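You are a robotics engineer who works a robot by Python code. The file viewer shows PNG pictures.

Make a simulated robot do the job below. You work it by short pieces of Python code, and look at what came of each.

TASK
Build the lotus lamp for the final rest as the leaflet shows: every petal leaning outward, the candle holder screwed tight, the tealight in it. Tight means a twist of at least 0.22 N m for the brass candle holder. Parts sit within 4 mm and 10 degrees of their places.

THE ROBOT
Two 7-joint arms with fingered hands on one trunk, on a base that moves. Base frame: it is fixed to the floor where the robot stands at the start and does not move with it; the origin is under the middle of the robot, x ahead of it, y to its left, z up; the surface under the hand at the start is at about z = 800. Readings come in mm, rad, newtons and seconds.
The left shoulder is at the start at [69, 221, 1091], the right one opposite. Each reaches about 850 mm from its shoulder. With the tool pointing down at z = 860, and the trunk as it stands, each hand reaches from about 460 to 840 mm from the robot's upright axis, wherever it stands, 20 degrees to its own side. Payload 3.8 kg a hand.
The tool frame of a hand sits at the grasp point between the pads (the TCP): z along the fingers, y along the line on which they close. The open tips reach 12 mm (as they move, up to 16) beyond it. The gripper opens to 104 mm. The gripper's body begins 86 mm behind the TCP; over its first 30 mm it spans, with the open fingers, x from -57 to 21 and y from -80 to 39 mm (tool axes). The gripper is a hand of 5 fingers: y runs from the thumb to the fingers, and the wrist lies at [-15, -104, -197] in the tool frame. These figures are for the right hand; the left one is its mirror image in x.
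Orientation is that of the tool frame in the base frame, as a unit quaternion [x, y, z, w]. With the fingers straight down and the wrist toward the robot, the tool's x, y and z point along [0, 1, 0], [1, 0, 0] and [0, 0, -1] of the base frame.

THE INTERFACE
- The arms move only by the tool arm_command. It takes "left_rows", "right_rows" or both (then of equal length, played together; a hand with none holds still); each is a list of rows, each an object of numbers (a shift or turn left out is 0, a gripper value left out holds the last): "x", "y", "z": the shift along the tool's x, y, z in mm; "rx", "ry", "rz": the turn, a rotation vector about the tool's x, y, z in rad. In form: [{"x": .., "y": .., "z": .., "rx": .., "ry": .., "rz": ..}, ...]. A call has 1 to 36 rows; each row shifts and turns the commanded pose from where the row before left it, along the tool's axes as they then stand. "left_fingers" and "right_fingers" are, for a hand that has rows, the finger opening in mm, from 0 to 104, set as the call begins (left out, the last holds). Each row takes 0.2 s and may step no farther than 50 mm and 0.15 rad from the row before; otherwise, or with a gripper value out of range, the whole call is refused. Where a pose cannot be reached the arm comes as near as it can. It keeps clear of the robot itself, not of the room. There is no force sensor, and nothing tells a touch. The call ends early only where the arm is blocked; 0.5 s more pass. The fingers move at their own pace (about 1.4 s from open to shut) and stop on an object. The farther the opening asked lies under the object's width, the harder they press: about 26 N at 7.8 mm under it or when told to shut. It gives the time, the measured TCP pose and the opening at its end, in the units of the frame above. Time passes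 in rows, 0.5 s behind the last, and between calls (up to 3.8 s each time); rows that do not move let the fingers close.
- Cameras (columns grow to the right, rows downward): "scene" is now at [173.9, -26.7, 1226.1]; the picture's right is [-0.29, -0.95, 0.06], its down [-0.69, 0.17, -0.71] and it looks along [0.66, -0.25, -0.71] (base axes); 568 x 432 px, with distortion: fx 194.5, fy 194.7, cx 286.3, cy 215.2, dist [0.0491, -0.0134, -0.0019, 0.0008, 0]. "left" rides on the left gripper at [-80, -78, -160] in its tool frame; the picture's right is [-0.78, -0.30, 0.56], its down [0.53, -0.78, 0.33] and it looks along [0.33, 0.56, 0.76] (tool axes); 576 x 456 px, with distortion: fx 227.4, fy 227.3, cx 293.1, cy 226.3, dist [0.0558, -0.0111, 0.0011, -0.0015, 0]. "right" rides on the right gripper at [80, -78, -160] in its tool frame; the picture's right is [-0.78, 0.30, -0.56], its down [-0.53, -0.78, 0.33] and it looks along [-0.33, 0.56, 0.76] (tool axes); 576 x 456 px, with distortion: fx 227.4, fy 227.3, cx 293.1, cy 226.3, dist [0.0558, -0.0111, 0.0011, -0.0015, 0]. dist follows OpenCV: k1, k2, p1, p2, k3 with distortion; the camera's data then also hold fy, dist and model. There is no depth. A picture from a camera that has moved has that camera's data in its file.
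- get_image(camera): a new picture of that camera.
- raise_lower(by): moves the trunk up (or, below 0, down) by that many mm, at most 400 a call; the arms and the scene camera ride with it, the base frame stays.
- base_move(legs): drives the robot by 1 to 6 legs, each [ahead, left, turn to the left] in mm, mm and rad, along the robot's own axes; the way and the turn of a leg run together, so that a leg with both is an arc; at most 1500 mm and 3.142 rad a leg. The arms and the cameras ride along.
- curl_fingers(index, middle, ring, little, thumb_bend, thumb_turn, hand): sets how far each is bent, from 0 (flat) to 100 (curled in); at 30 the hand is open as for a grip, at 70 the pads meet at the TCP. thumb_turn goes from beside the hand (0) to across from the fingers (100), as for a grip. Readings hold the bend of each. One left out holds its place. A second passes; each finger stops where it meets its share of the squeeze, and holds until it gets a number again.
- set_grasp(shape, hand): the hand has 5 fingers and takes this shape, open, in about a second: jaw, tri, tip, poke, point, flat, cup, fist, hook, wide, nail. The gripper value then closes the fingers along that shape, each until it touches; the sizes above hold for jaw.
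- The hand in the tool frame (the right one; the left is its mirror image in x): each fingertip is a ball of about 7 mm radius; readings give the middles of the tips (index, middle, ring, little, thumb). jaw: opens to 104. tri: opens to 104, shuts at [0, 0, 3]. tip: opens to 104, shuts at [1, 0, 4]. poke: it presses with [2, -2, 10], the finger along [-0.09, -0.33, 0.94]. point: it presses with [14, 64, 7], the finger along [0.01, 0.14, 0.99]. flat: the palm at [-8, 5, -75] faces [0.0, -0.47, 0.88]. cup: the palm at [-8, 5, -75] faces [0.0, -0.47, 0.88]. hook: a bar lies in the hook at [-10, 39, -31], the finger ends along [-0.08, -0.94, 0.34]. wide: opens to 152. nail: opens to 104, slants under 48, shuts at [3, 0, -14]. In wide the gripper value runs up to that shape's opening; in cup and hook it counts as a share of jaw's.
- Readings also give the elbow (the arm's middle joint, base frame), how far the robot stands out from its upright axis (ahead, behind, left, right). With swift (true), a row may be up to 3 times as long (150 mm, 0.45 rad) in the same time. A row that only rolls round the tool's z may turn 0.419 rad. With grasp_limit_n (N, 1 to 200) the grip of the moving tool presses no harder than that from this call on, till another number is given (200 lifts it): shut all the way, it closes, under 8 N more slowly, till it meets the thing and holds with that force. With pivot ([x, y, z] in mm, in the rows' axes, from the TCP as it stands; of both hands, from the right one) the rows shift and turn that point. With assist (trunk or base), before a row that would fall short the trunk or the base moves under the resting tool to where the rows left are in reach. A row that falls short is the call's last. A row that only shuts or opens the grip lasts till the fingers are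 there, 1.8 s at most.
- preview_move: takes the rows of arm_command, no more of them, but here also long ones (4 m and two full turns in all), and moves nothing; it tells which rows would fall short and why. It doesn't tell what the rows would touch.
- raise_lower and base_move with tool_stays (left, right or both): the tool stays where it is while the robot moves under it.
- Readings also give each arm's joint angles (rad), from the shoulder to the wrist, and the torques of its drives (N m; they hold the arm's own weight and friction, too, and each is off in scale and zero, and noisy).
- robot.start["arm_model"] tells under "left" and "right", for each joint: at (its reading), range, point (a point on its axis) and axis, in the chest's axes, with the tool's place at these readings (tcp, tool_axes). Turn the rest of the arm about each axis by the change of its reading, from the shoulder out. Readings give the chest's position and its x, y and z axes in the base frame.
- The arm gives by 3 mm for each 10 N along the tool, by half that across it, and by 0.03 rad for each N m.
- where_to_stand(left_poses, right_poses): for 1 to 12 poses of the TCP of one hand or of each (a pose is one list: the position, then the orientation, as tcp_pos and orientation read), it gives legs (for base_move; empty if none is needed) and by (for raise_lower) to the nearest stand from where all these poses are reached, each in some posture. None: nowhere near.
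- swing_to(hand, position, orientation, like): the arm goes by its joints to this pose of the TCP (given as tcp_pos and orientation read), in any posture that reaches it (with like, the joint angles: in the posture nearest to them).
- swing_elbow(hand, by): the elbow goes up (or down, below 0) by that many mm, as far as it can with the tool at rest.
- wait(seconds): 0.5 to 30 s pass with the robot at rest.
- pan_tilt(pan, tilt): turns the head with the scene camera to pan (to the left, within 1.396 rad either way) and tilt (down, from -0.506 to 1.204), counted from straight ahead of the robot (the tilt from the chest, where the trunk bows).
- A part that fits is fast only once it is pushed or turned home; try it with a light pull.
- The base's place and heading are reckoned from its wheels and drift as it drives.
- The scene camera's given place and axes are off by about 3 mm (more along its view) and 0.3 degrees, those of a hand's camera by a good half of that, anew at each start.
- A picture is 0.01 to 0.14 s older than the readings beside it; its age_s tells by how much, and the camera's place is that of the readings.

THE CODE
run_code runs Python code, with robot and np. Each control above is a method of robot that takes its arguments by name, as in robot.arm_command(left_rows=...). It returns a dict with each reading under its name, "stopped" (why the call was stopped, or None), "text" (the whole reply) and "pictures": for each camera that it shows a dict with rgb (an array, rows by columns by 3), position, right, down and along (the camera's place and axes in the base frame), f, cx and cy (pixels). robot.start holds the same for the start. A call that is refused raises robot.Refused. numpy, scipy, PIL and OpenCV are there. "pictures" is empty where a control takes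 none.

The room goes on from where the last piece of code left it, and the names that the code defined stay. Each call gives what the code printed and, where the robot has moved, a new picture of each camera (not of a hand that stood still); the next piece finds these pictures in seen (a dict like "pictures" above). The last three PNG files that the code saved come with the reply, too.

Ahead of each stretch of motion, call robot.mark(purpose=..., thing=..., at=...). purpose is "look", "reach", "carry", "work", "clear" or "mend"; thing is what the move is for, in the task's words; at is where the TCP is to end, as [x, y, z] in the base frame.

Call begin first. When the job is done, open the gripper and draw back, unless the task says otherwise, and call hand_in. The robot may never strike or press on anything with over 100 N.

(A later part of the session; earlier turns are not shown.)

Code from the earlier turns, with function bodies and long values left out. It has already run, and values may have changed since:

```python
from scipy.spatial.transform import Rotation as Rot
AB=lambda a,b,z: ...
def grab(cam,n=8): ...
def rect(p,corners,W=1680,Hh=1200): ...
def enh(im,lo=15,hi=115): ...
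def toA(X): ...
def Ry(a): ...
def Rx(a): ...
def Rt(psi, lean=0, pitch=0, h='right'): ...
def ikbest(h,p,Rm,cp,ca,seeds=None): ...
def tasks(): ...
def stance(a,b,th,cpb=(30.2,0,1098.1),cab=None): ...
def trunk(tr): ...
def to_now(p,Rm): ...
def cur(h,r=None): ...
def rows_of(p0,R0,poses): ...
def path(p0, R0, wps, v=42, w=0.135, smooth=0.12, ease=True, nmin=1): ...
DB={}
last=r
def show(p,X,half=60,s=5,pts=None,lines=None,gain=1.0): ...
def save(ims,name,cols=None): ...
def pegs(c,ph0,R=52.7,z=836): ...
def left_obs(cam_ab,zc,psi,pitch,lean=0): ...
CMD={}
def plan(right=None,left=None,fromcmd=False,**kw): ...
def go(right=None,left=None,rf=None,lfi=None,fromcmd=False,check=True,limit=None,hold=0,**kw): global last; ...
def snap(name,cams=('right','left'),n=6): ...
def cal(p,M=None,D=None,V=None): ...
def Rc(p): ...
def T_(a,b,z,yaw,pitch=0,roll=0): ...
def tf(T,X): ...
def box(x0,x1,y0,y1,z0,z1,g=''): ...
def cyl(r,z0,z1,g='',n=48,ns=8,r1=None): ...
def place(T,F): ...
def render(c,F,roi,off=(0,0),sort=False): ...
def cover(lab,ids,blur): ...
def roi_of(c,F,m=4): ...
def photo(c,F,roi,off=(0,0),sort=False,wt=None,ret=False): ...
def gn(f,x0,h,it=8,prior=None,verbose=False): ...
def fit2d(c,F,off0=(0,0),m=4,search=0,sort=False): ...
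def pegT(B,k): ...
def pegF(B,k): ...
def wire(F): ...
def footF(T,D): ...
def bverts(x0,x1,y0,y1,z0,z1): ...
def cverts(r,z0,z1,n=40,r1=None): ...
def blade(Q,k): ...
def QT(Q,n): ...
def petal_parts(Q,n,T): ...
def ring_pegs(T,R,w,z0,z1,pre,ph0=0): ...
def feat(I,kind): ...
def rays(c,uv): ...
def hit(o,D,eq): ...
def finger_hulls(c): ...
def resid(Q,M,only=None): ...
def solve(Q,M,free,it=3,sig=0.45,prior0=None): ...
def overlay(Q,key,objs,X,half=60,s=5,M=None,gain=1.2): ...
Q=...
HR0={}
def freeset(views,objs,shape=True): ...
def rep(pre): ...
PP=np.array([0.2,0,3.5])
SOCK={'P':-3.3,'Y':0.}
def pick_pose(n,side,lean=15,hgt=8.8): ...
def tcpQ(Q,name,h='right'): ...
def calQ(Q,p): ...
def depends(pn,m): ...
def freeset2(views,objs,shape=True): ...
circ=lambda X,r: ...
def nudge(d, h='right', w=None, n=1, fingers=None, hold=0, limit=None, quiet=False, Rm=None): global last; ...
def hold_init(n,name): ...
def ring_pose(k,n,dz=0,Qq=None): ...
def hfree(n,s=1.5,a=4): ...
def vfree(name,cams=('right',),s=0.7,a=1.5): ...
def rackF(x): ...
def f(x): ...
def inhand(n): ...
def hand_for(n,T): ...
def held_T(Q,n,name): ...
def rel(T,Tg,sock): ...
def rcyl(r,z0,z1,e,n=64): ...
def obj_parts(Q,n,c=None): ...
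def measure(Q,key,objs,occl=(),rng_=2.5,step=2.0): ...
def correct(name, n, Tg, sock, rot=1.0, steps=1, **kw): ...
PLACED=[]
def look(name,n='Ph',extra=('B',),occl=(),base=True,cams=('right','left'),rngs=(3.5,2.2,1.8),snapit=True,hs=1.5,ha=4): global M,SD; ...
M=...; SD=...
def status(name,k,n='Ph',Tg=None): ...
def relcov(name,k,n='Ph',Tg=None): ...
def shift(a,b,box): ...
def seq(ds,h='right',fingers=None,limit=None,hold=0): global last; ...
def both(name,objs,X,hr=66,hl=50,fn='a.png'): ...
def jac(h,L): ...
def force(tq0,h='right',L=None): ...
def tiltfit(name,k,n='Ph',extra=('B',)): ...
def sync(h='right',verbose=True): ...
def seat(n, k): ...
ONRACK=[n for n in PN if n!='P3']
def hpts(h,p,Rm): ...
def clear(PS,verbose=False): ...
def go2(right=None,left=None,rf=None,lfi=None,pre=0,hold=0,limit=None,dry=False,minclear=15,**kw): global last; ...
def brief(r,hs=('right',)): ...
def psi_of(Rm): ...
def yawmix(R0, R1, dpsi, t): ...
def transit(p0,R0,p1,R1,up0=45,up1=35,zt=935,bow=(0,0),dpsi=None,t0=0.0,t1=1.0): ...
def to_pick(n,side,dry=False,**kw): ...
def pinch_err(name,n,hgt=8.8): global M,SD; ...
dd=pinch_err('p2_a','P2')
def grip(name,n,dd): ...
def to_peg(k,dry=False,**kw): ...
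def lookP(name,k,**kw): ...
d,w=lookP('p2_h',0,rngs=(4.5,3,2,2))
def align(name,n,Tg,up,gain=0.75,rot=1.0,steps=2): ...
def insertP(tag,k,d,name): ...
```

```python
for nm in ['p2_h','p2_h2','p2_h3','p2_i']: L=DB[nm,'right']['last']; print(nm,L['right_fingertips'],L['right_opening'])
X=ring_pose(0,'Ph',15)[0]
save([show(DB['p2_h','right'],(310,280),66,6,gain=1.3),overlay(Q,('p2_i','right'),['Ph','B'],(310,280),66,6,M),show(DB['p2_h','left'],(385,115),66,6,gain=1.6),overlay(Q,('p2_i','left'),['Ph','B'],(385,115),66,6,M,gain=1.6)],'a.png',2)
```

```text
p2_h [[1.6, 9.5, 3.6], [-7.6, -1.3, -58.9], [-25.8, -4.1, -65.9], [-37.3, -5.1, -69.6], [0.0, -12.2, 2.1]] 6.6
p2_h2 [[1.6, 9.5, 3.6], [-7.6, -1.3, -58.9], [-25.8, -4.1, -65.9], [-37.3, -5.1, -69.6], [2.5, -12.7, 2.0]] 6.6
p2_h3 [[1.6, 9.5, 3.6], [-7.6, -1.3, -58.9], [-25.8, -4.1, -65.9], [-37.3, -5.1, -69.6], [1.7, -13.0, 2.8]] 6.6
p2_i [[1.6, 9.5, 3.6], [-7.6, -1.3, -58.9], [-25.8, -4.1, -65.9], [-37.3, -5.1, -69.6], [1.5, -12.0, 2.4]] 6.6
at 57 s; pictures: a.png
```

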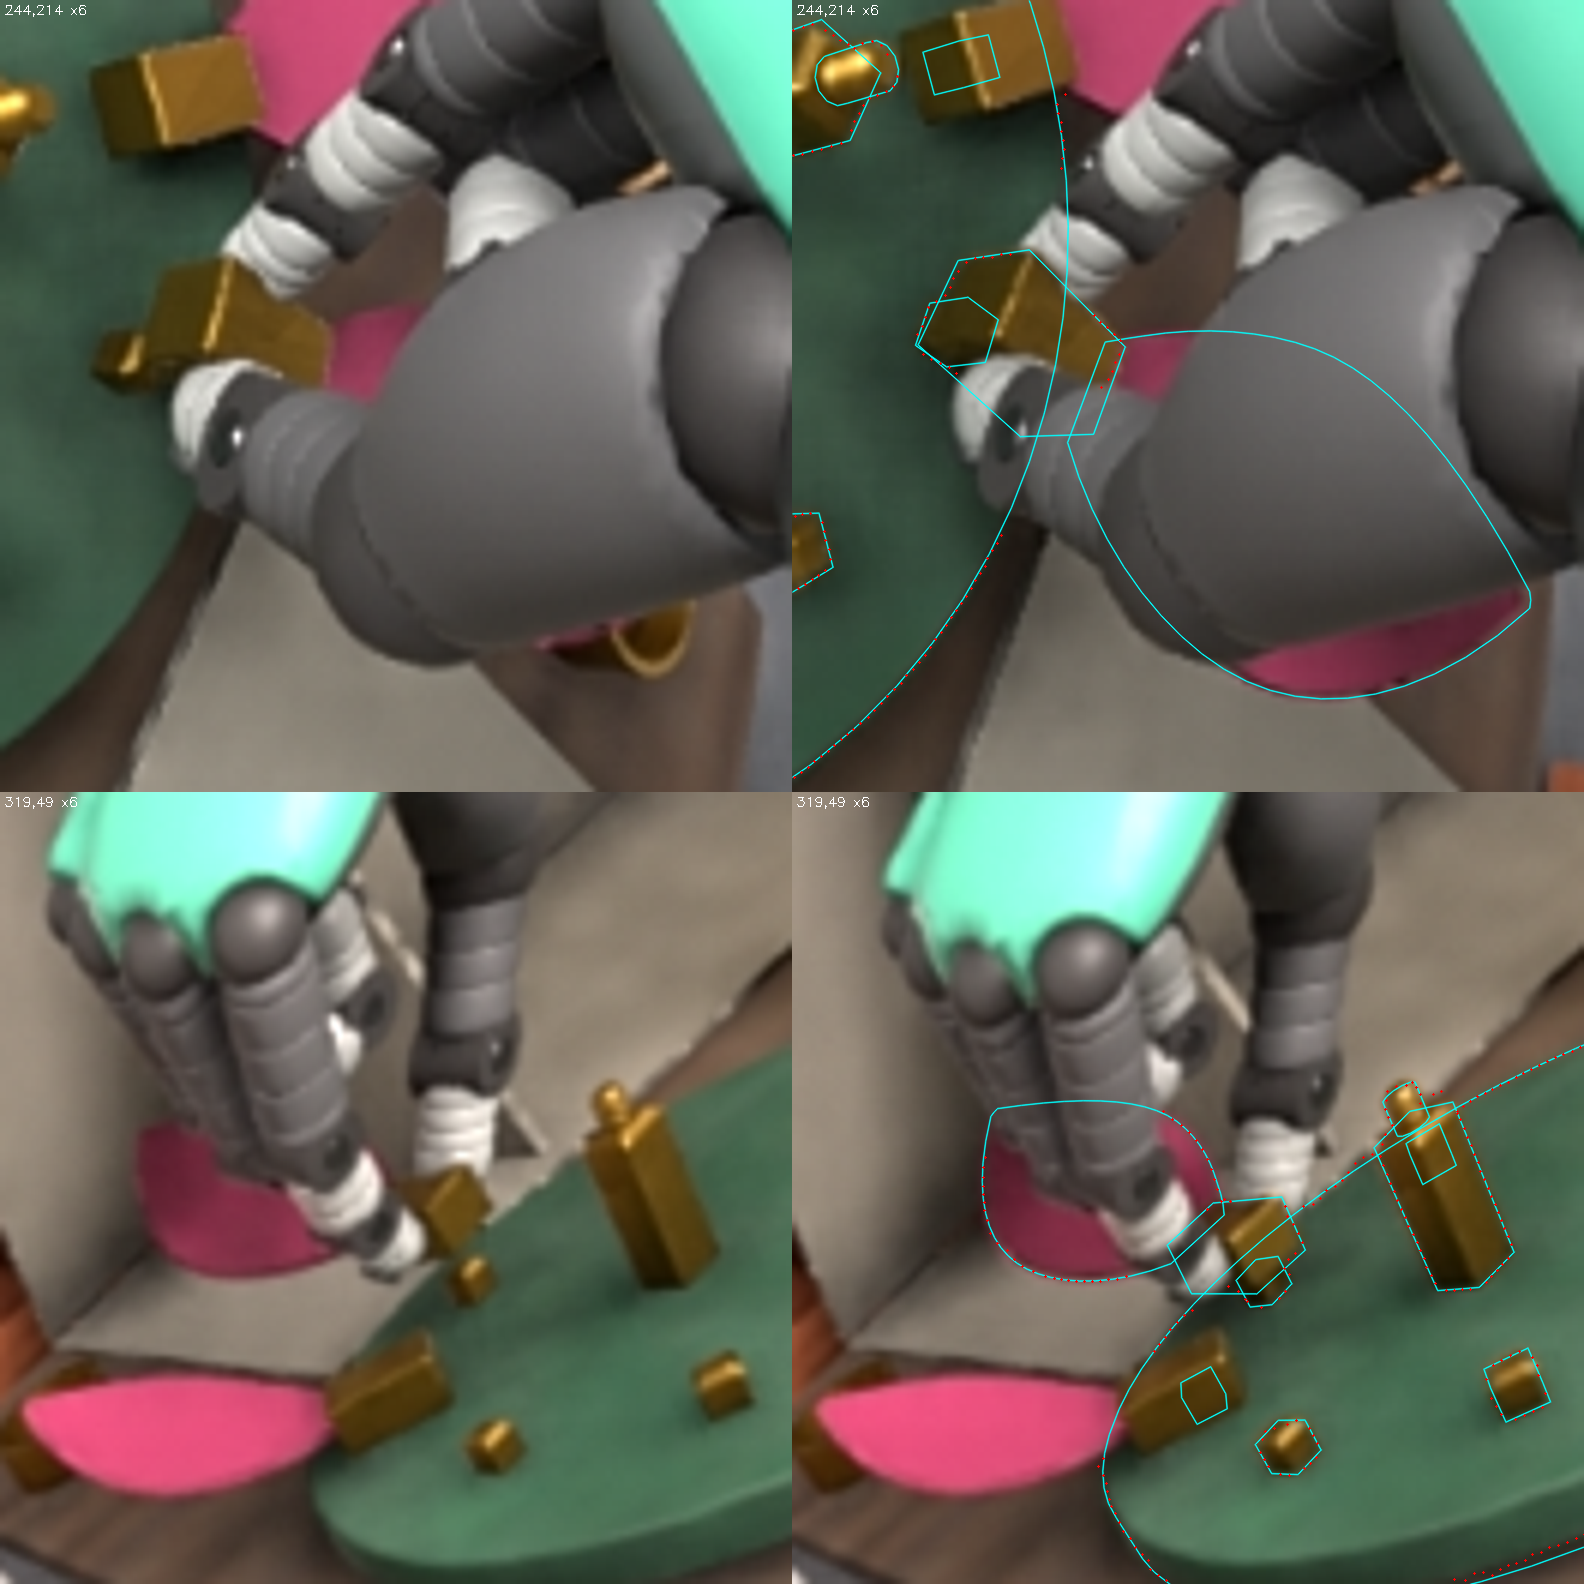

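```python
def finishP(tag,k,d):
    Tg=ring_pose(k,'Ph')
    seq([[0,0,-d[2]/2],[0,0,-d[2]/2],[0,0,-3],[0,0,-2.5],[0,0,0],[0,0,4.5]])
    name=tag+'_s'; d,w=lookP(name,k,hs=1.5,ha=4); both(name,['Ph','B'],Tg[0],66,50)
    if d[2]>0.9 or np.abs(w).max()>5: raise RuntimeError('not seated')
    seat(f'Ps{k}',k)
align('p2_i','Ph',ring_pose(0,'Ph'),6.6,0.5,rot=0.9,steps=3)
d,w=lookP('p2_i2',0,hs=1,ha=4)
if d[2]<5.6: finishP('p2',0,d)
```

```text
p2_i2 fit 0.19 px base [674.14, 202.02, 8.58] inhand [0.94, -1.59, 11.5, 2.47, 1.53, 1.37]
   socket-peg (rad,tan,up) [ 0.62 -0.01  4.01] deg [-0.72  0.65  1.53] tcp [728.4  211.52 844.06] cmd [729.51 209.05 846.3 ]
t 59.0 | right A[729.3, 210.8, 841.1] op 6.7 q [1.29, 0.64, -1.66, 1.02, 2.16, -0.7, -1.51]
p2_s fit 0.18 px base [673.78, 202.09, 8.53] inhand [0.71, -1.63, 11.39, 2.54, 1.03, 1.01]
   socket-peg (rad,tan,up) [ 0.52  0.02 -0.12] deg [-0.94  0.12  1.79] tcp [727.74 211.59 839.81] cmd [729.51 209.05 841.29]
at 59 s; pictures: scene, right, a.png
```

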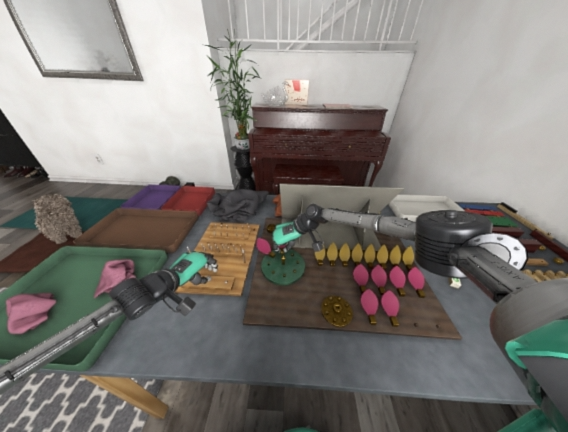

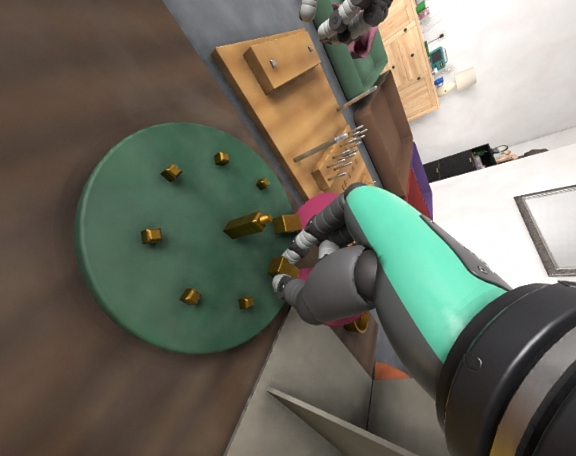

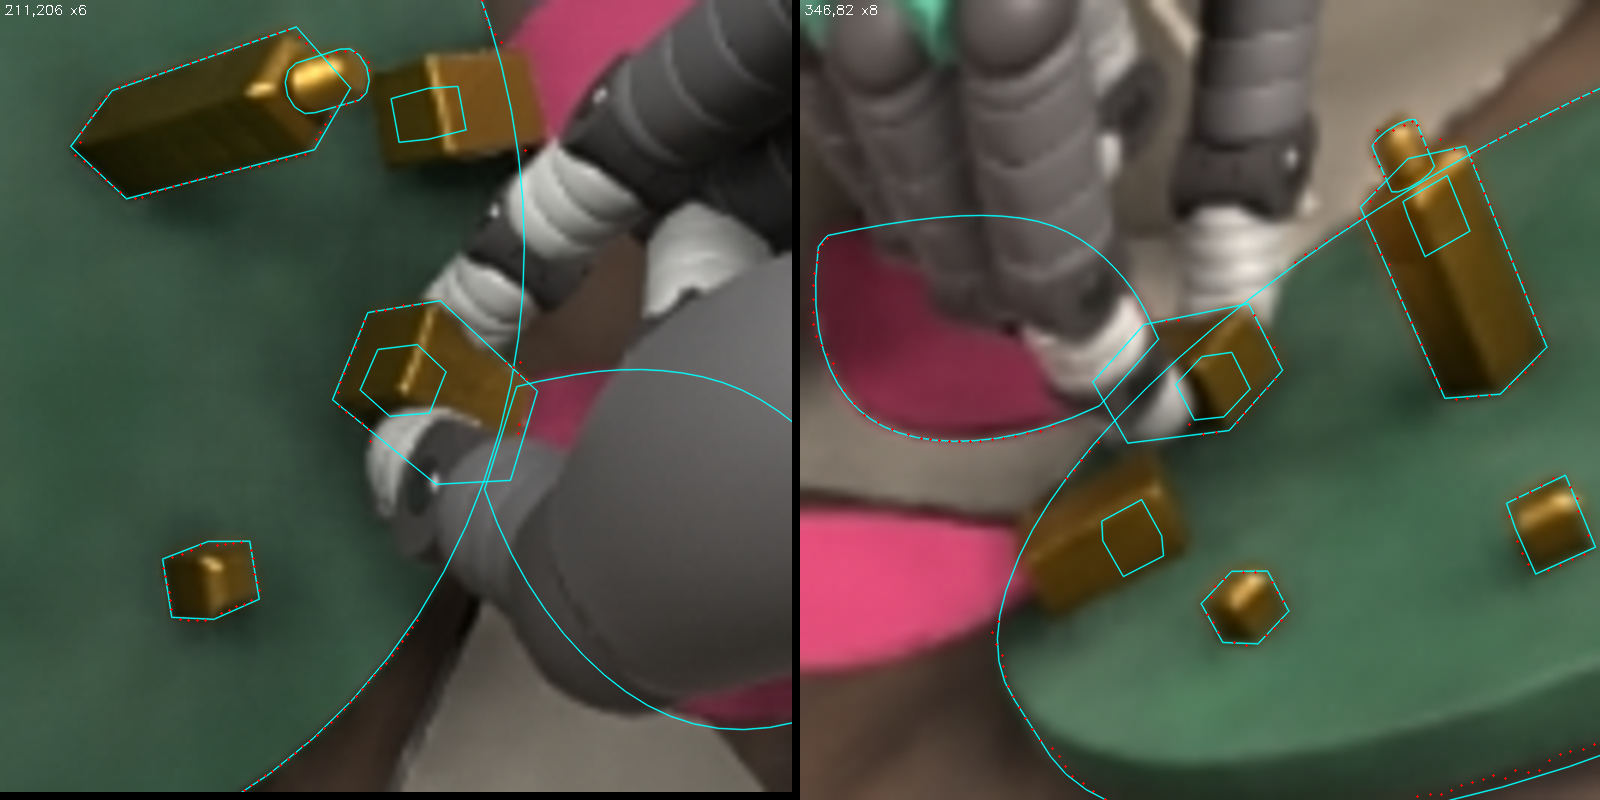

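```python
SOCK['P']=-4.2; GL=14
def grip(name,n,dd):
    T=QT(Q,n); g=dd.copy(); g[:2]*=0.8
    nudge(-g,n=2 if np.linalg.norm(dd)>5 else 1,quiet=True)
    d2=pinch_err(name+'b',n); dl=T[1].T@d2
    if abs(dl[0])>2.4 or abs(dl[1])>2.4 or abs(dl[2])>1.6:
        nudge(-0.75*d2,quiet=True); d2=pinch_err(name+'b',n)
    nudge([0,0,0],fingers=0,limit=GL); print('   tips',last['right_fingertips'][0],last['right_fingertips'][4])
    t,Rm=tcpQ(Q,name+'b'); d=Rm.T@(T[0]-t); HR0['Ph']=Rm.T@T[1]
    Q.update({'Ph.hx':d[0],'Ph.hy':d[1]*0.5,'Ph.hz':d[2]+0.3,'Ph.rx':1.,'Ph.ry':0.,'Ph.rz':0.}); ONRACK.remove(n)
    if not 5<last['right_opening']<15: raise RuntimeError('odd opening')
def insertP(tag,k,d,w,name):
    for it in range(4):
        if it>0 and np.hypot(d[0],d[1])<1.3 and abs(w[2])<3.5: break
        align(name,'Ph',ring_pose(k,'Ph'),9.8,0.8 if it==0 else 0.65,rot=1 if (it==0 or np.abs(w).max()>2.5) else 0); name=f'{tag}_h{it+2}'; d,w=lookP(name,k,hs=1,ha=4,rngs=(4,2.5,2))
    if np.hypot(d[0],d[1])>1.5: raise RuntimeError('not lined up')
    Tg=ring_pose(k,'Ph'); robot.mark(purpose="work",thing="pink petal",at=hand_for('Ph',Tg)[0].tolist())
    dz=d[2]-4.0
    seq([Tg[1]@[-0.6*d[0],-0.6*d[1],-0.25*dz],[0,0,-0.375*dz],[0,0,-0.375*dz]])
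    name=tag+'_i'; d,w=lookP(name,k,hs=1,ha=4,rngs=(4,2.5,2))
    for it in range(2):
        if d[2]<5.6: break
        align(name,'Ph',ring_pose(k,'Ph'),d[2],0.8,rot=0.9,steps=2); name=f'{tag}_i{it+2}'; d,w=lookP(name,k,hs=1,ha=4)
    if d[2]>5.6: raise RuntimeError('not entered')
    finishP(tag,k,d)
def finishP(tag,k,d):
    Tg=ring_pose(k,'Ph')
    seq([[0,0,-d[2]/2-.5],[0,0,-d[2]/2-.5],[0,0,-3.5],[0,0,0],[0,0,3.5]])
    name=tag+'_s'; d,w=lookP(name,k,hs=1.5,ha=4); both(name,['Ph','B'],Tg[0],66,50)
    if d[2]>0.9 or np.abs(w).max()>5: raise RuntimeError('not seated')
    seat(f'Ps{k}',k)
to_pick('P1',-1,up1=55)
dd=pinch_err('p3_a','P1'); grip('p3_','P1',dd)
to_peg(7)
d,w=lookP('p3_h',7,rngs=(4.5,3,2,2))
both('p3_h',['Ph','B'],ring_pose(7,'Ph',15)[0],80,66)
```

```text
rows 16 clear leaflet/other hand (53, 201) 
t 63.6 | right A[497.9, -124.9, 831.7] op 33.2 q [1.53, 1.92, -2.19, 1.98, 2.2, -0.58, -1.88]
   err right [-1.3  2.3  0.4]
p3_a fit 0.29 pinch off by [-3.25  2.01  5.94] v [0.5, -1.1, -0.0, 2.2, -1.0, -1.6]
p3_b fit 0.23 pinch off by [ 1.39  0.52 -0.44] v [-0.8, -1.4, -0.3, 2.1, -1.8, 0.8]
t 66.0 | right A[502.1, -127.5, 824.4] op 11.9 q [1.55, 1.9, -2.21, 1.95, 2.22, -0.57, -1.9]
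   tips [0.5, 10.6, 3.6] [0.3, -12.7, 1.8]
rows 14 clear leaflet/other hand (85, 186) 
t 70.1 | right A[714.6, 167.6, 857.0] op 11.8 q [1.3, 0.86, -1.68, 1.55, 0.82, -0.64, 0.42]
   err right [-2.3 -2.6 -0.8]
p3_h fit 0.19 px base [674.01, 202.34, 8.53] inhand [-0.69, -0.81, 12.02, 0.21, 1.37, -1.62]
   socket-peg (rad,tan,up) [-1.3  -2.83 16.21] deg [0.44 1.26 1.78] tcp [714.56 169.72 856.31] cmd [716.87 170.22 857.84]
at 70 s; pictures: scene, right, a.png
```

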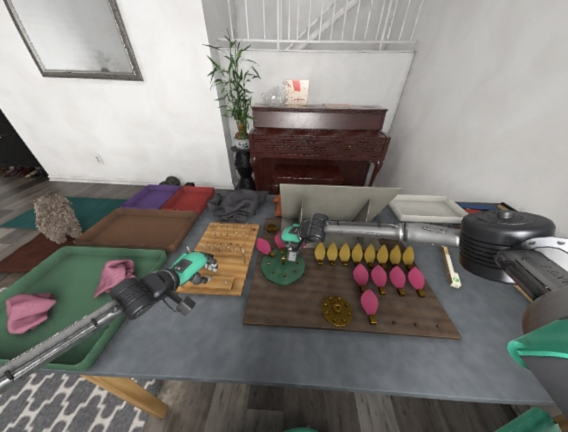

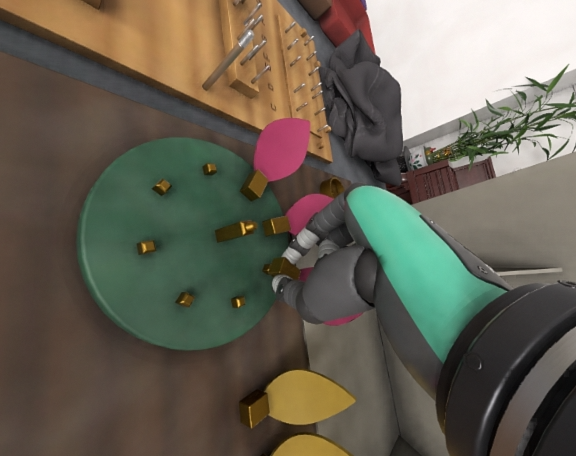

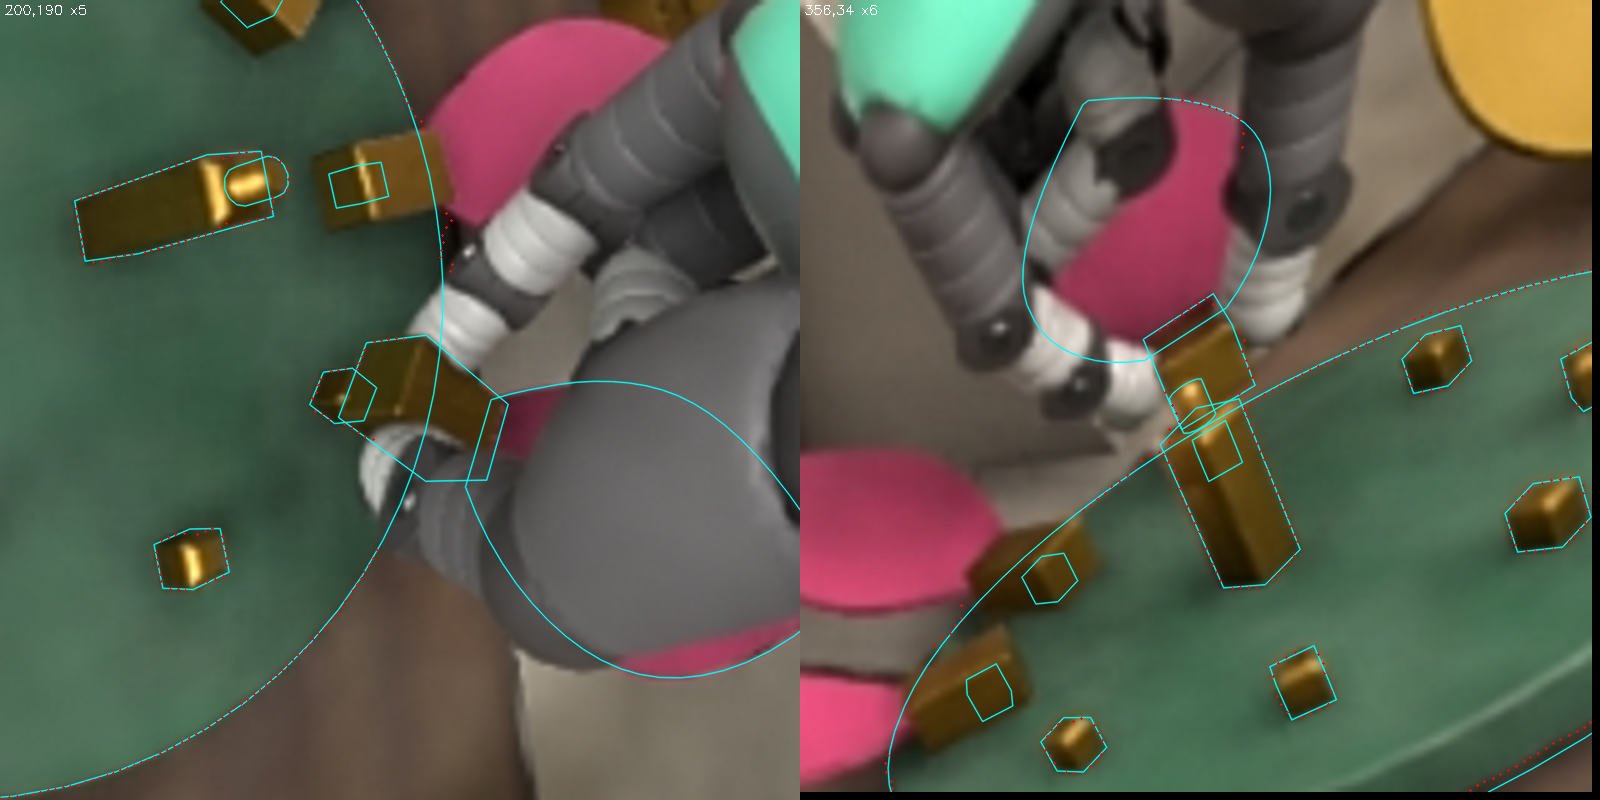

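```python
insertP('p3',7,d,w,'p3_h')
```

```text
p3_h2 fit 0.21 px base [673.82, 202.05, 8.54] inhand [-0.55, -0.82, 11.97, -0.54, 1.18, -1.83]
   socket-peg (rad,tan,up) [ 0.03  1.36 10.48] deg [ 0.59 -0.19  0.6 ] tcp [717.95 172.17 850.59] cmd [718.92 171.61 851.43]
p3_h3 fit 0.23 px base [674.2, 202.2, 8.54] inhand [-0.45, -0.8, 12.06, -0.5, 0.3, -1.74]
   socket-peg (rad,tan,up) [-0.23  0.76  8.52] deg [ 0.55 -1.14  0.46] tcp [717.8  171.94 848.81] cmd [718.38 170.92 850.75]
t 73.2 | right A[718.5, 170.3, 846.9] op 11.8 q [1.28, 0.83, -1.68, 1.52, 0.75, -0.66, 0.48]
p3_i fit 0.22 px base [673.8, 201.95, 8.5] inhand [-0.73, -0.58, 12.01, 0.08, 0.19, -1.01]
   socket-peg (rad,tan,up) [0.25 0.2  5.05] deg [ 0.21 -1.29 -0.39] tcp [717.05 170.86 845.21] cmd [718.22 170.47 846.22]
t 74.6 | right A[718.1, 171.8, 841.7] op 11.7 q [1.27, 0.82, -1.7, 1.5, 0.74, -0.64, 0.49]
p3_s fit 0.22 px base [673.96, 202.4, 8.49] inhand [-0.75, -0.66, 11.86, -0.2, 0.78, -0.88]
   socket-peg (rad,tan,up) [ 0.62  0.64 -0.75] deg [ 0.56 -0.66 -0.43] tcp [717.83 171.48 839.23] cmd [718.22 170.47 840.17]
at 75 s; pictures: scene, right, a.png
```

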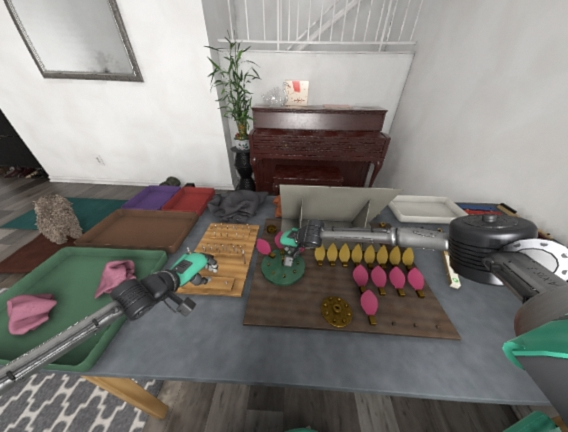

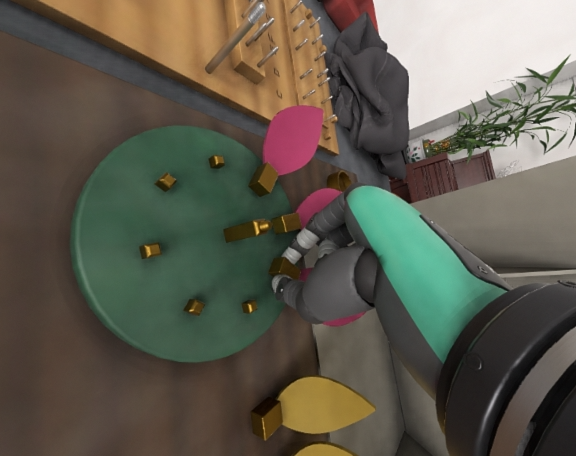

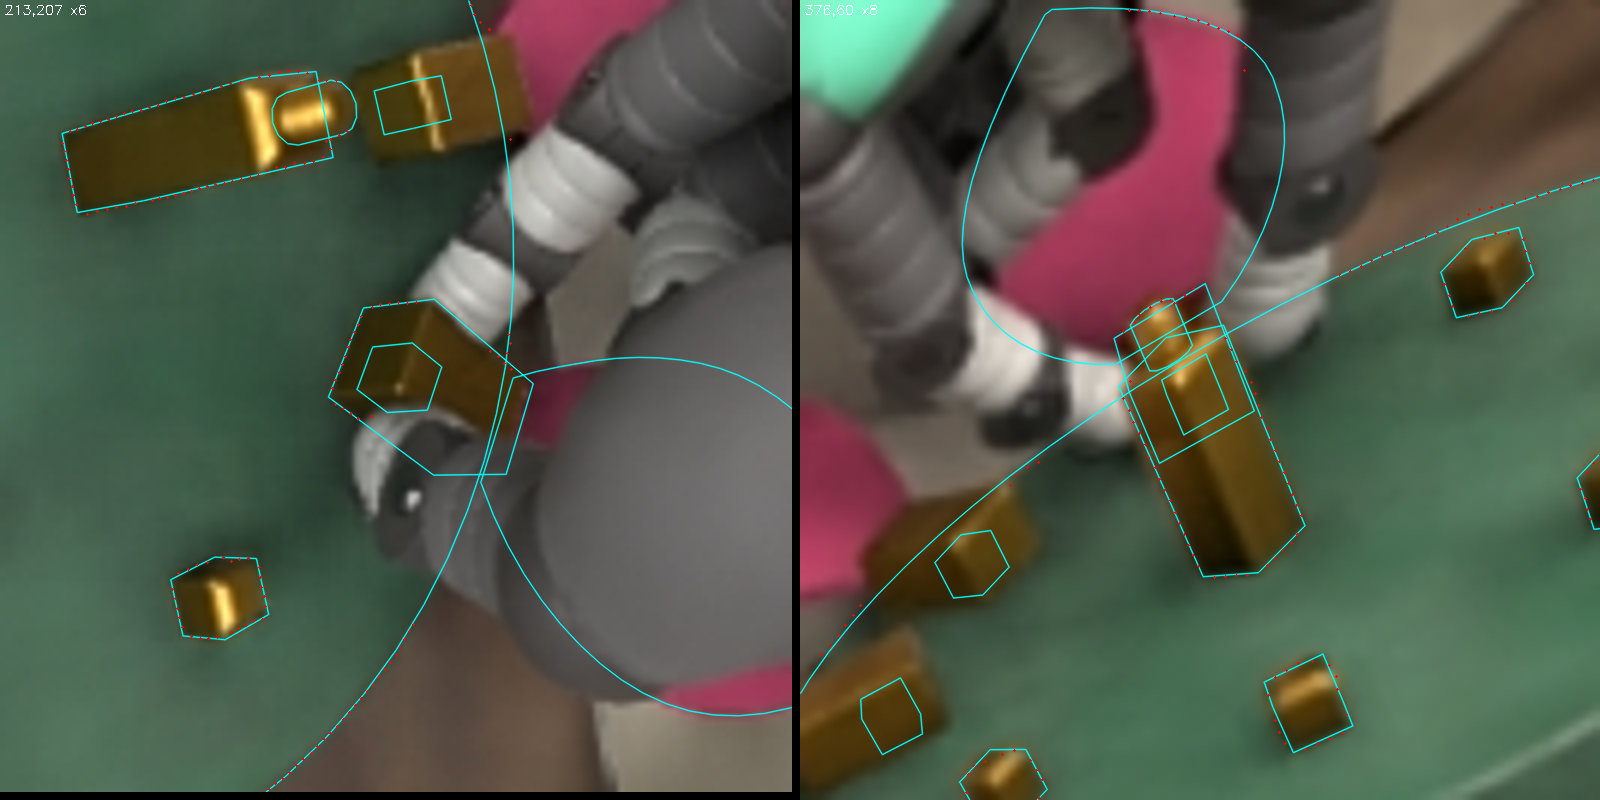

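```python
def trim(d):
    d=np.array(d,float); m=np.hypot(d[0],d[1])
    if m>1e-6: d[:2]*=max(m-1.2,0.45*m)/m
    return d
def align(name,n,Tg,up,gain=None,rot=1.0,steps=2):
    s=SOCK[n[0]]; T=held_T(Q,n,name); t,Rm=tcpQ(Q,name); w=rot*Rot.from_matrix(Tg[1]@T[1].T).as_rotvec(); Wm=Rot.from_rotvec(w).as_matrix()
    s0=tf(T,[s,0,0]); d=trim(tf(Tg,[s,0,up])-s0); t1=s0+d+Wm@(t-s0)
    nudge(t1-t,w=w,n=steps,quiet=True)
def grip(name,n,dd):
    T=QT(Q,n)
    nudge(-trim(dd),n=2 if np.linalg.norm(dd)>5 else 1,quiet=True)
    d2=pinch_err(name+'b',n); dl=T[1].T@d2
    if abs(dl[0])>2.6 or abs(dl[1])>2.6 or abs(dl[2])>1.7:
        nudge(-trim(d2),quiet=True); d2=pinch_err(name+'b',n)
    nudge([0,0,0],fingers=0,limit=GL); print('   tips',last['right_fingertips'][0],last['right_fingertips'][4])
    t,Rm=tcpQ(Q,name+'b'); d=Rm.T@(T[0]-t); HR0['Ph']=Rm.T@T[1]
    Q.update({'Ph.hx':d[0],'Ph.hy':d[1]*0.5,'Ph.hz':d[2]+0.3,'Ph.rx':1.,'Ph.ry':0.,'Ph.rz':0.}); ONRACK.remove(n)
    if not 5<last['right_opening']<15: raise RuntimeError('odd opening')
def fetch(tag,n,side,k,pk={},pg={}):
    global d,w
    to_pick(n,side,up1=55,**pk)
    dd=pinch_err(tag+'_a',n); grip(tag+'_',n,dd)
    to_peg(k,**pg)
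    d,w=lookP(tag+'_h',k,rngs=(4.5,3,2,2))
    both(tag+'_h',['Ph','B'],ring_pose(k,'Ph',15)[0],80,66,'b.png')
fetch('p4','P0',-1,6)
insertP('p4',6,d,w,'p4_h')
```

```text
rows 14 clear leaflet/other hand (92, 180) 
t 79.1 | right A[498.9, -68.2, 832.6] op 29.3 q [1.39, 1.8, -2.09, 2.09, 2.03, -0.4, -1.6]
   err right [ 0.7 -1.5  1.3]
p4_a fit 0.24 pinch off by [-0.74  1.14  6.5 ] v [-0.9, -1.0, -0.3, 0.5, 0.1, 1.7]
p4_b fit 0.25 pinch off by [-1.26  1.15  0.14] v [-0.7, -1.2, 0.5, 1.1, -0.3, 1.1]
t 81.4 | right A[498.9, -67.3, 825.2] op 10.5 q [1.39, 1.78, -2.11, 2.07, 2.05, -0.38, -1.62]
   tips [1.0, 12.6, 4.2] [-0.4, -12.3, 3.1]
rows 15 clear leaflet/other hand (115, 128) 
t 84.9 | right A[681.0, 154.4, 859.3] op 10.5 q [1.31, 0.72, -1.71, 1.63, 0.56, -1.3, 1.33]
   err right [-0.7  2.5  0.9]
p4_h fit 0.23 px base [673.72, 202.71, 8.42] inhand [-2.36, -0.24, 13.45, 2.31, 2.68, -2.41]
   socket-peg (rad,tan,up) [-3.91  0.38 16.29] deg [-1.81  2.38  1.94] tcp [681.24 155.95 857.21] cmd [681.74 151.98 858.43]
p4_h2 fit 0.24 px base [673.76, 202.29, 8.43] inhand [-2.19, -0.33, 13.67, 2.16, 2.7, -2.14]
   socket-peg (rad,tan,up) [-1.14 -0.75  9.5 ] deg [0.03 0.6  0.01] tcp [680.3  152.87 850.63] cmd [681.48 149.71 851.87]
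p4_h3 fit 0.23 px base [673.45, 202.44, 8.44] inhand [-2.16, -0.15, 13.77, 1.44, 2.81, -2.25]
   socket-peg (rad,tan,up) [ 0.5  -0.23  8.9 ] deg [0.67 0.54 0.28] tcp [680.59 151.5  850.11] cmd [681.89 149.25 852.17]
t 87.2 | right A[682.1, 150.1, 846.9] op 9.5 q [1.29, 0.69, -1.73, 1.61, 0.51, -1.33, 1.38]
p4_i fit 0.24 px base [673.77, 201.9, 8.4] inhand [-1.72, 0.04, 14.59, 0.71, 4.05, -1.84]
   socket-peg (rad,tan,up) [0.9  0.98 3.38] deg [1.46 1.79 0.11] tcp [681.93 150.52 845.41] cmd [681.99 149.57 847.27]
t 88.5 | right A[682.4, 150.2, 841.8] op 9.5 q [1.28, 0.69, -1.73, 1.6, 0.5, -1.32, 1.38]
p4_s fit 0.26 px base [673.58, 202.16, 8.35] inhand [-2.19, 0.3, 13.93, 0.21, 3.02, -2.19]
   socket-peg (rad,tan,up) [ 0.78  0.96 -0.74] deg [1.89 0.71 0.57] tcp [681.41 151.13 840.58] cmd [681.99 149.57 842.89]
at 88 s; pictures: scene, right, b.png, a.png
```

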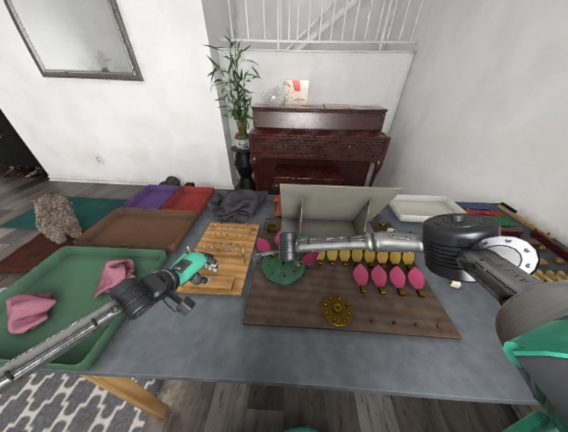

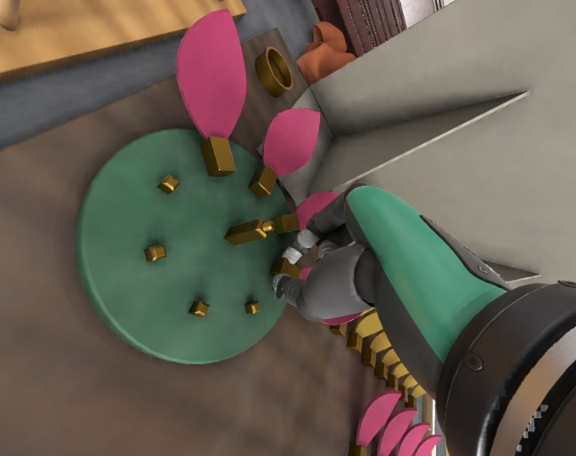

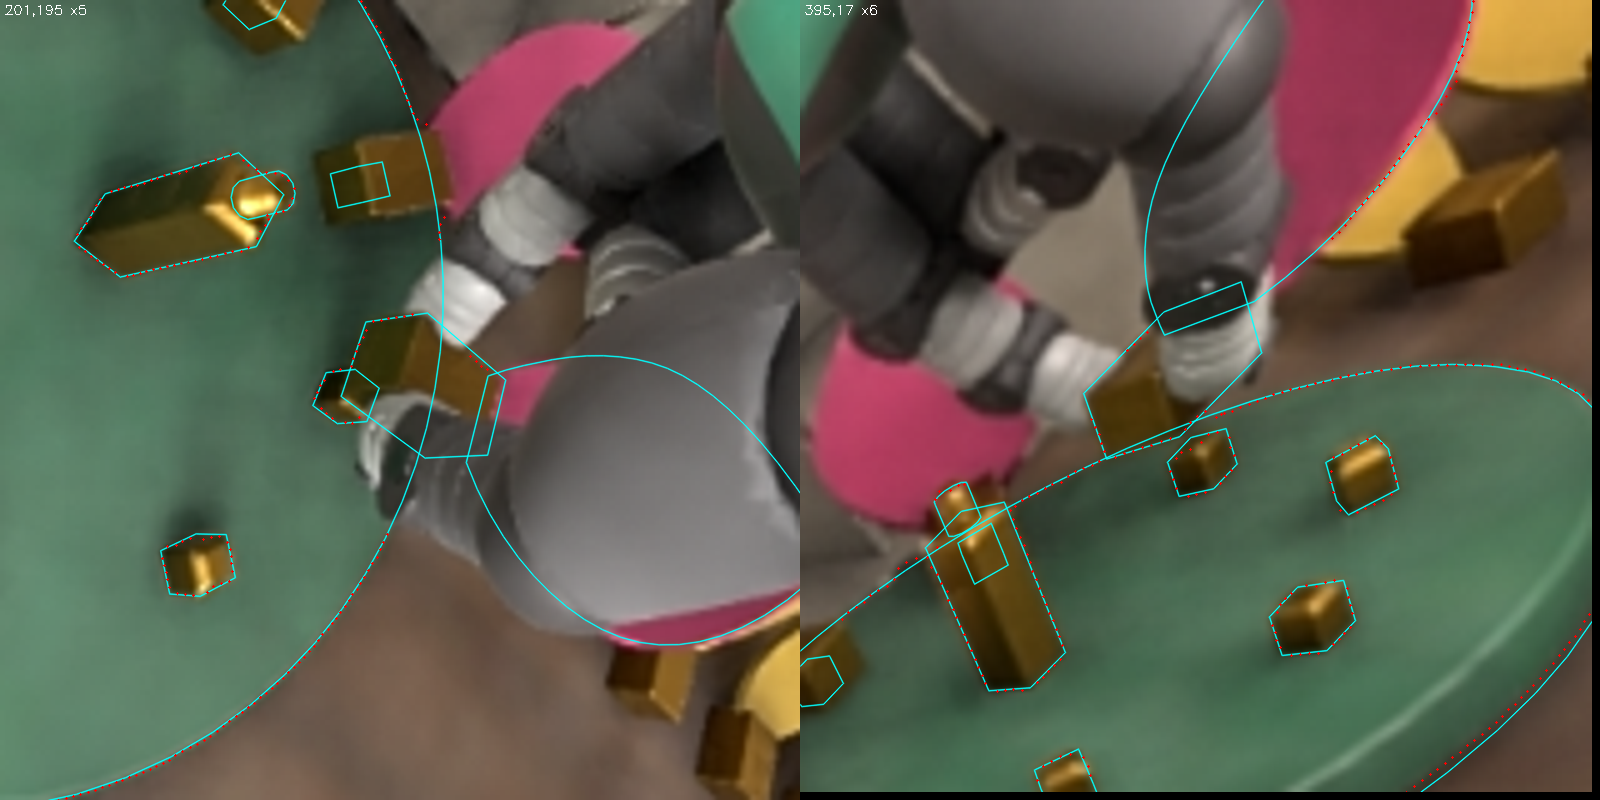

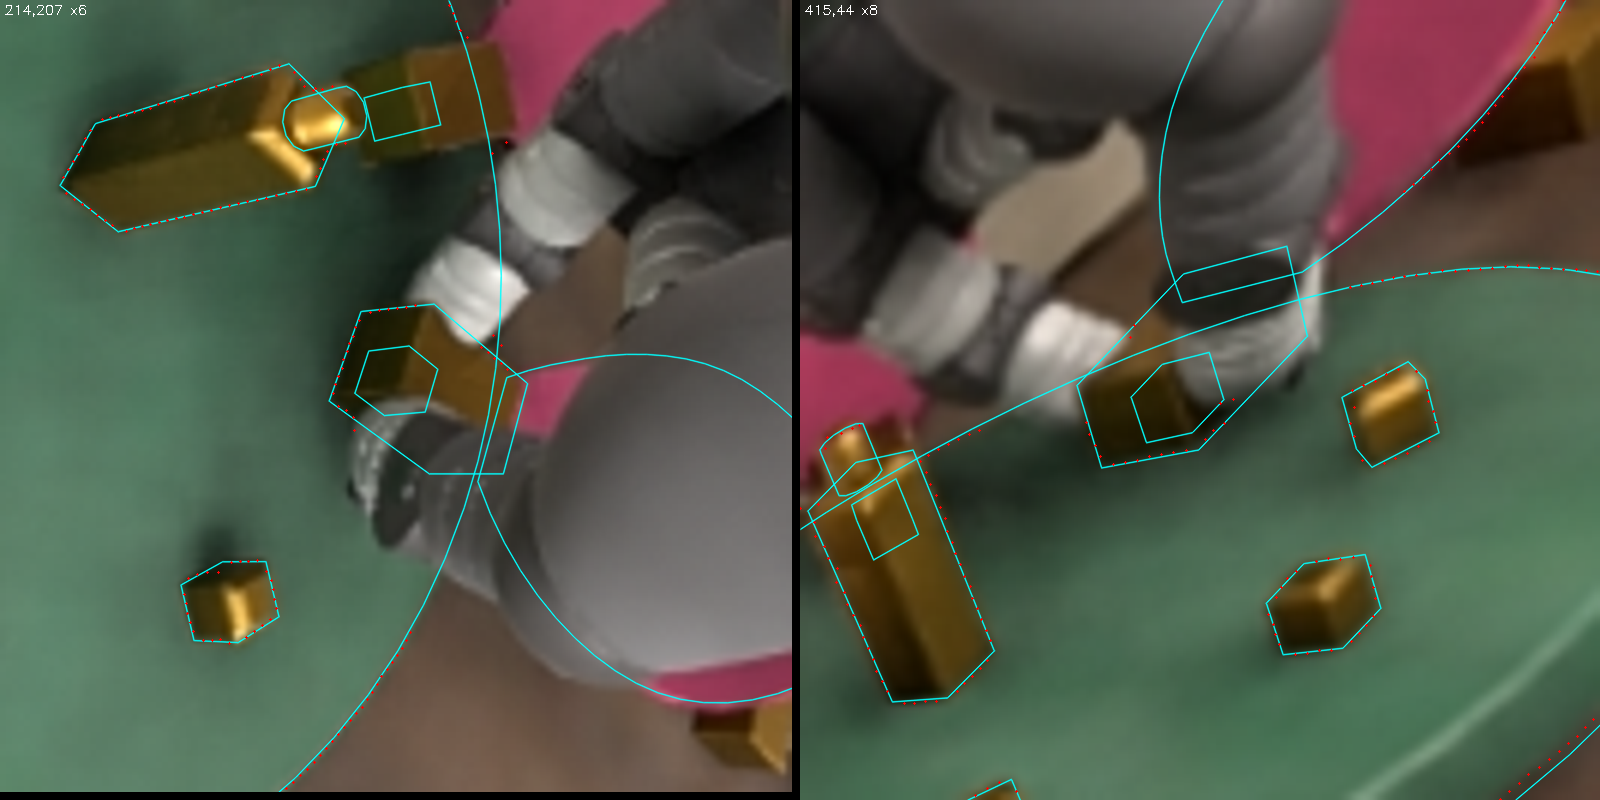

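```python
pick_pose.__defaults__=(15,8.0); pinch_err.__defaults__=(8.0,)
fetch('p5','P4',-1,5)
insertP('p5',5,d,w,'p5_h')
```

```text
rows 16 clear leaflet/other hand (113, 122) 
t 93.3 | right A[591.7, -65.4, 832.2] op 32.6 q [1.31, 1.56, -1.9, 1.77, 2.27, -0.51, -1.71]
   err right [-1.4 -0.3  1.7]
p5_a fit 0.22 pinch off by [-3.14  0.72  6.85] v [-1.3, -2.3, -0.4, 1.6, -2.5, 1.0]
p5_b fit 0.19 pinch off by [ 0.32  0.85 -0.02] v [-1.3, -0.1, -0.6, 0.3, -1.7, 0.2]
t 95.8 | right A[595.2, -63.9, 825.4] op 8.5 q [1.3, 1.54, -1.9, 1.75, 2.31, -0.5, -1.74]
   tips [0.0, 10.1, 4.4] [-0.7, -15.5, 2.6]
rows 21 clear leaflet/other hand (142, 100) 
t 100.5 | right A[642.9, 159.2, 857.9] op 8.1 q [1.3, 0.47, -1.67, 1.39, 0.8, -1.76, 1.91]
   err right [ 0.6 -0.6  0.4]
p5_h fit 0.26 px base [673.45, 202.27, 8.48] inhand [-0.65, -2.95, 12.01, 2.6, 0.83, 1.29]
   socket-peg (rad,tan,up) [-1.19 -1.83 15.54] deg [-1.2   0.76 -1.58] tcp [643.04 159.85 855.72] cmd [642.36 159.86 857.47]
p5_h2 fit 0.24 px base [673.54, 202.44, 8.44] inhand [-0.57, -3.15, 11.93, 2.92, 0.63, 1.16]
   socket-peg (rad,tan,up) [-0.66 -2.68  9.36] deg [-0.33 -0.14 -0.18] tcp [642.13 160.22 849.57] cmd [642.64 159.25 851.79]
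p5_h3 fit 0.24 px base [673.55, 202.43, 8.57] inhand [-0.58, -3.18, 11.87, 2.91, 0.53, 1.57]
   socket-peg (rad,tan,up) [ 0.94 -1.05  9.88] deg [-0.2  -0.19 -0.61] tcp [642.58 157.88 850.03] cmd [643.64 158.05 852.22]
p5_h4 fit 0.25 px base [673.83, 202.8, 8.54] inhand [-0.38, -3.31, 11.73, 2.65, 0.75, 1.16]
   socket-peg (rad,tan,up) [-0.15 -0.3  10.7 ] deg [-0.03  0.   -0.16] tcp [644.1  158.41 850.77] cmd [644.27 158.11 852.15]
t 103.3 | right A[644.7, 157.7, 845.6] op 8.1 q [1.28, 0.46, -1.69, 1.37, 0.77, -1.75, 1.9]
p5_i fit 0.26 px base [673.86, 202.54, 8.48] inhand [-0.4, -3.34, 11.85, 3.42, 1.68, -0.14]
   socket-peg (rad,tan,up) [ 0.02 -0.03  4.14] deg [-1.15  0.96  0.92] tcp [644.31 157.86 844.25] cmd [644.36 157.93 845.44]
t 104.6 | right A[645.2, 157.4, 842.0] op 8.4 q [1.27, 0.45, -1.69, 1.36, 0.76, -1.74, 1.9]
p5_s fit 0.26 px base [673.94, 202.85, 8.51] inhand [-0.35, -3.61, 11.62, 2.91, 1.61, -1.99]
   socket-peg (rad,tan,up) [-0.54 -0.65  0.14] deg [-1.05  0.87  2.8 ] tcp [644.51 158.65 840.06] cmd [644.36 157.93 840.31]
at 105 s; pictures: scene, right, b.png, a.png
```

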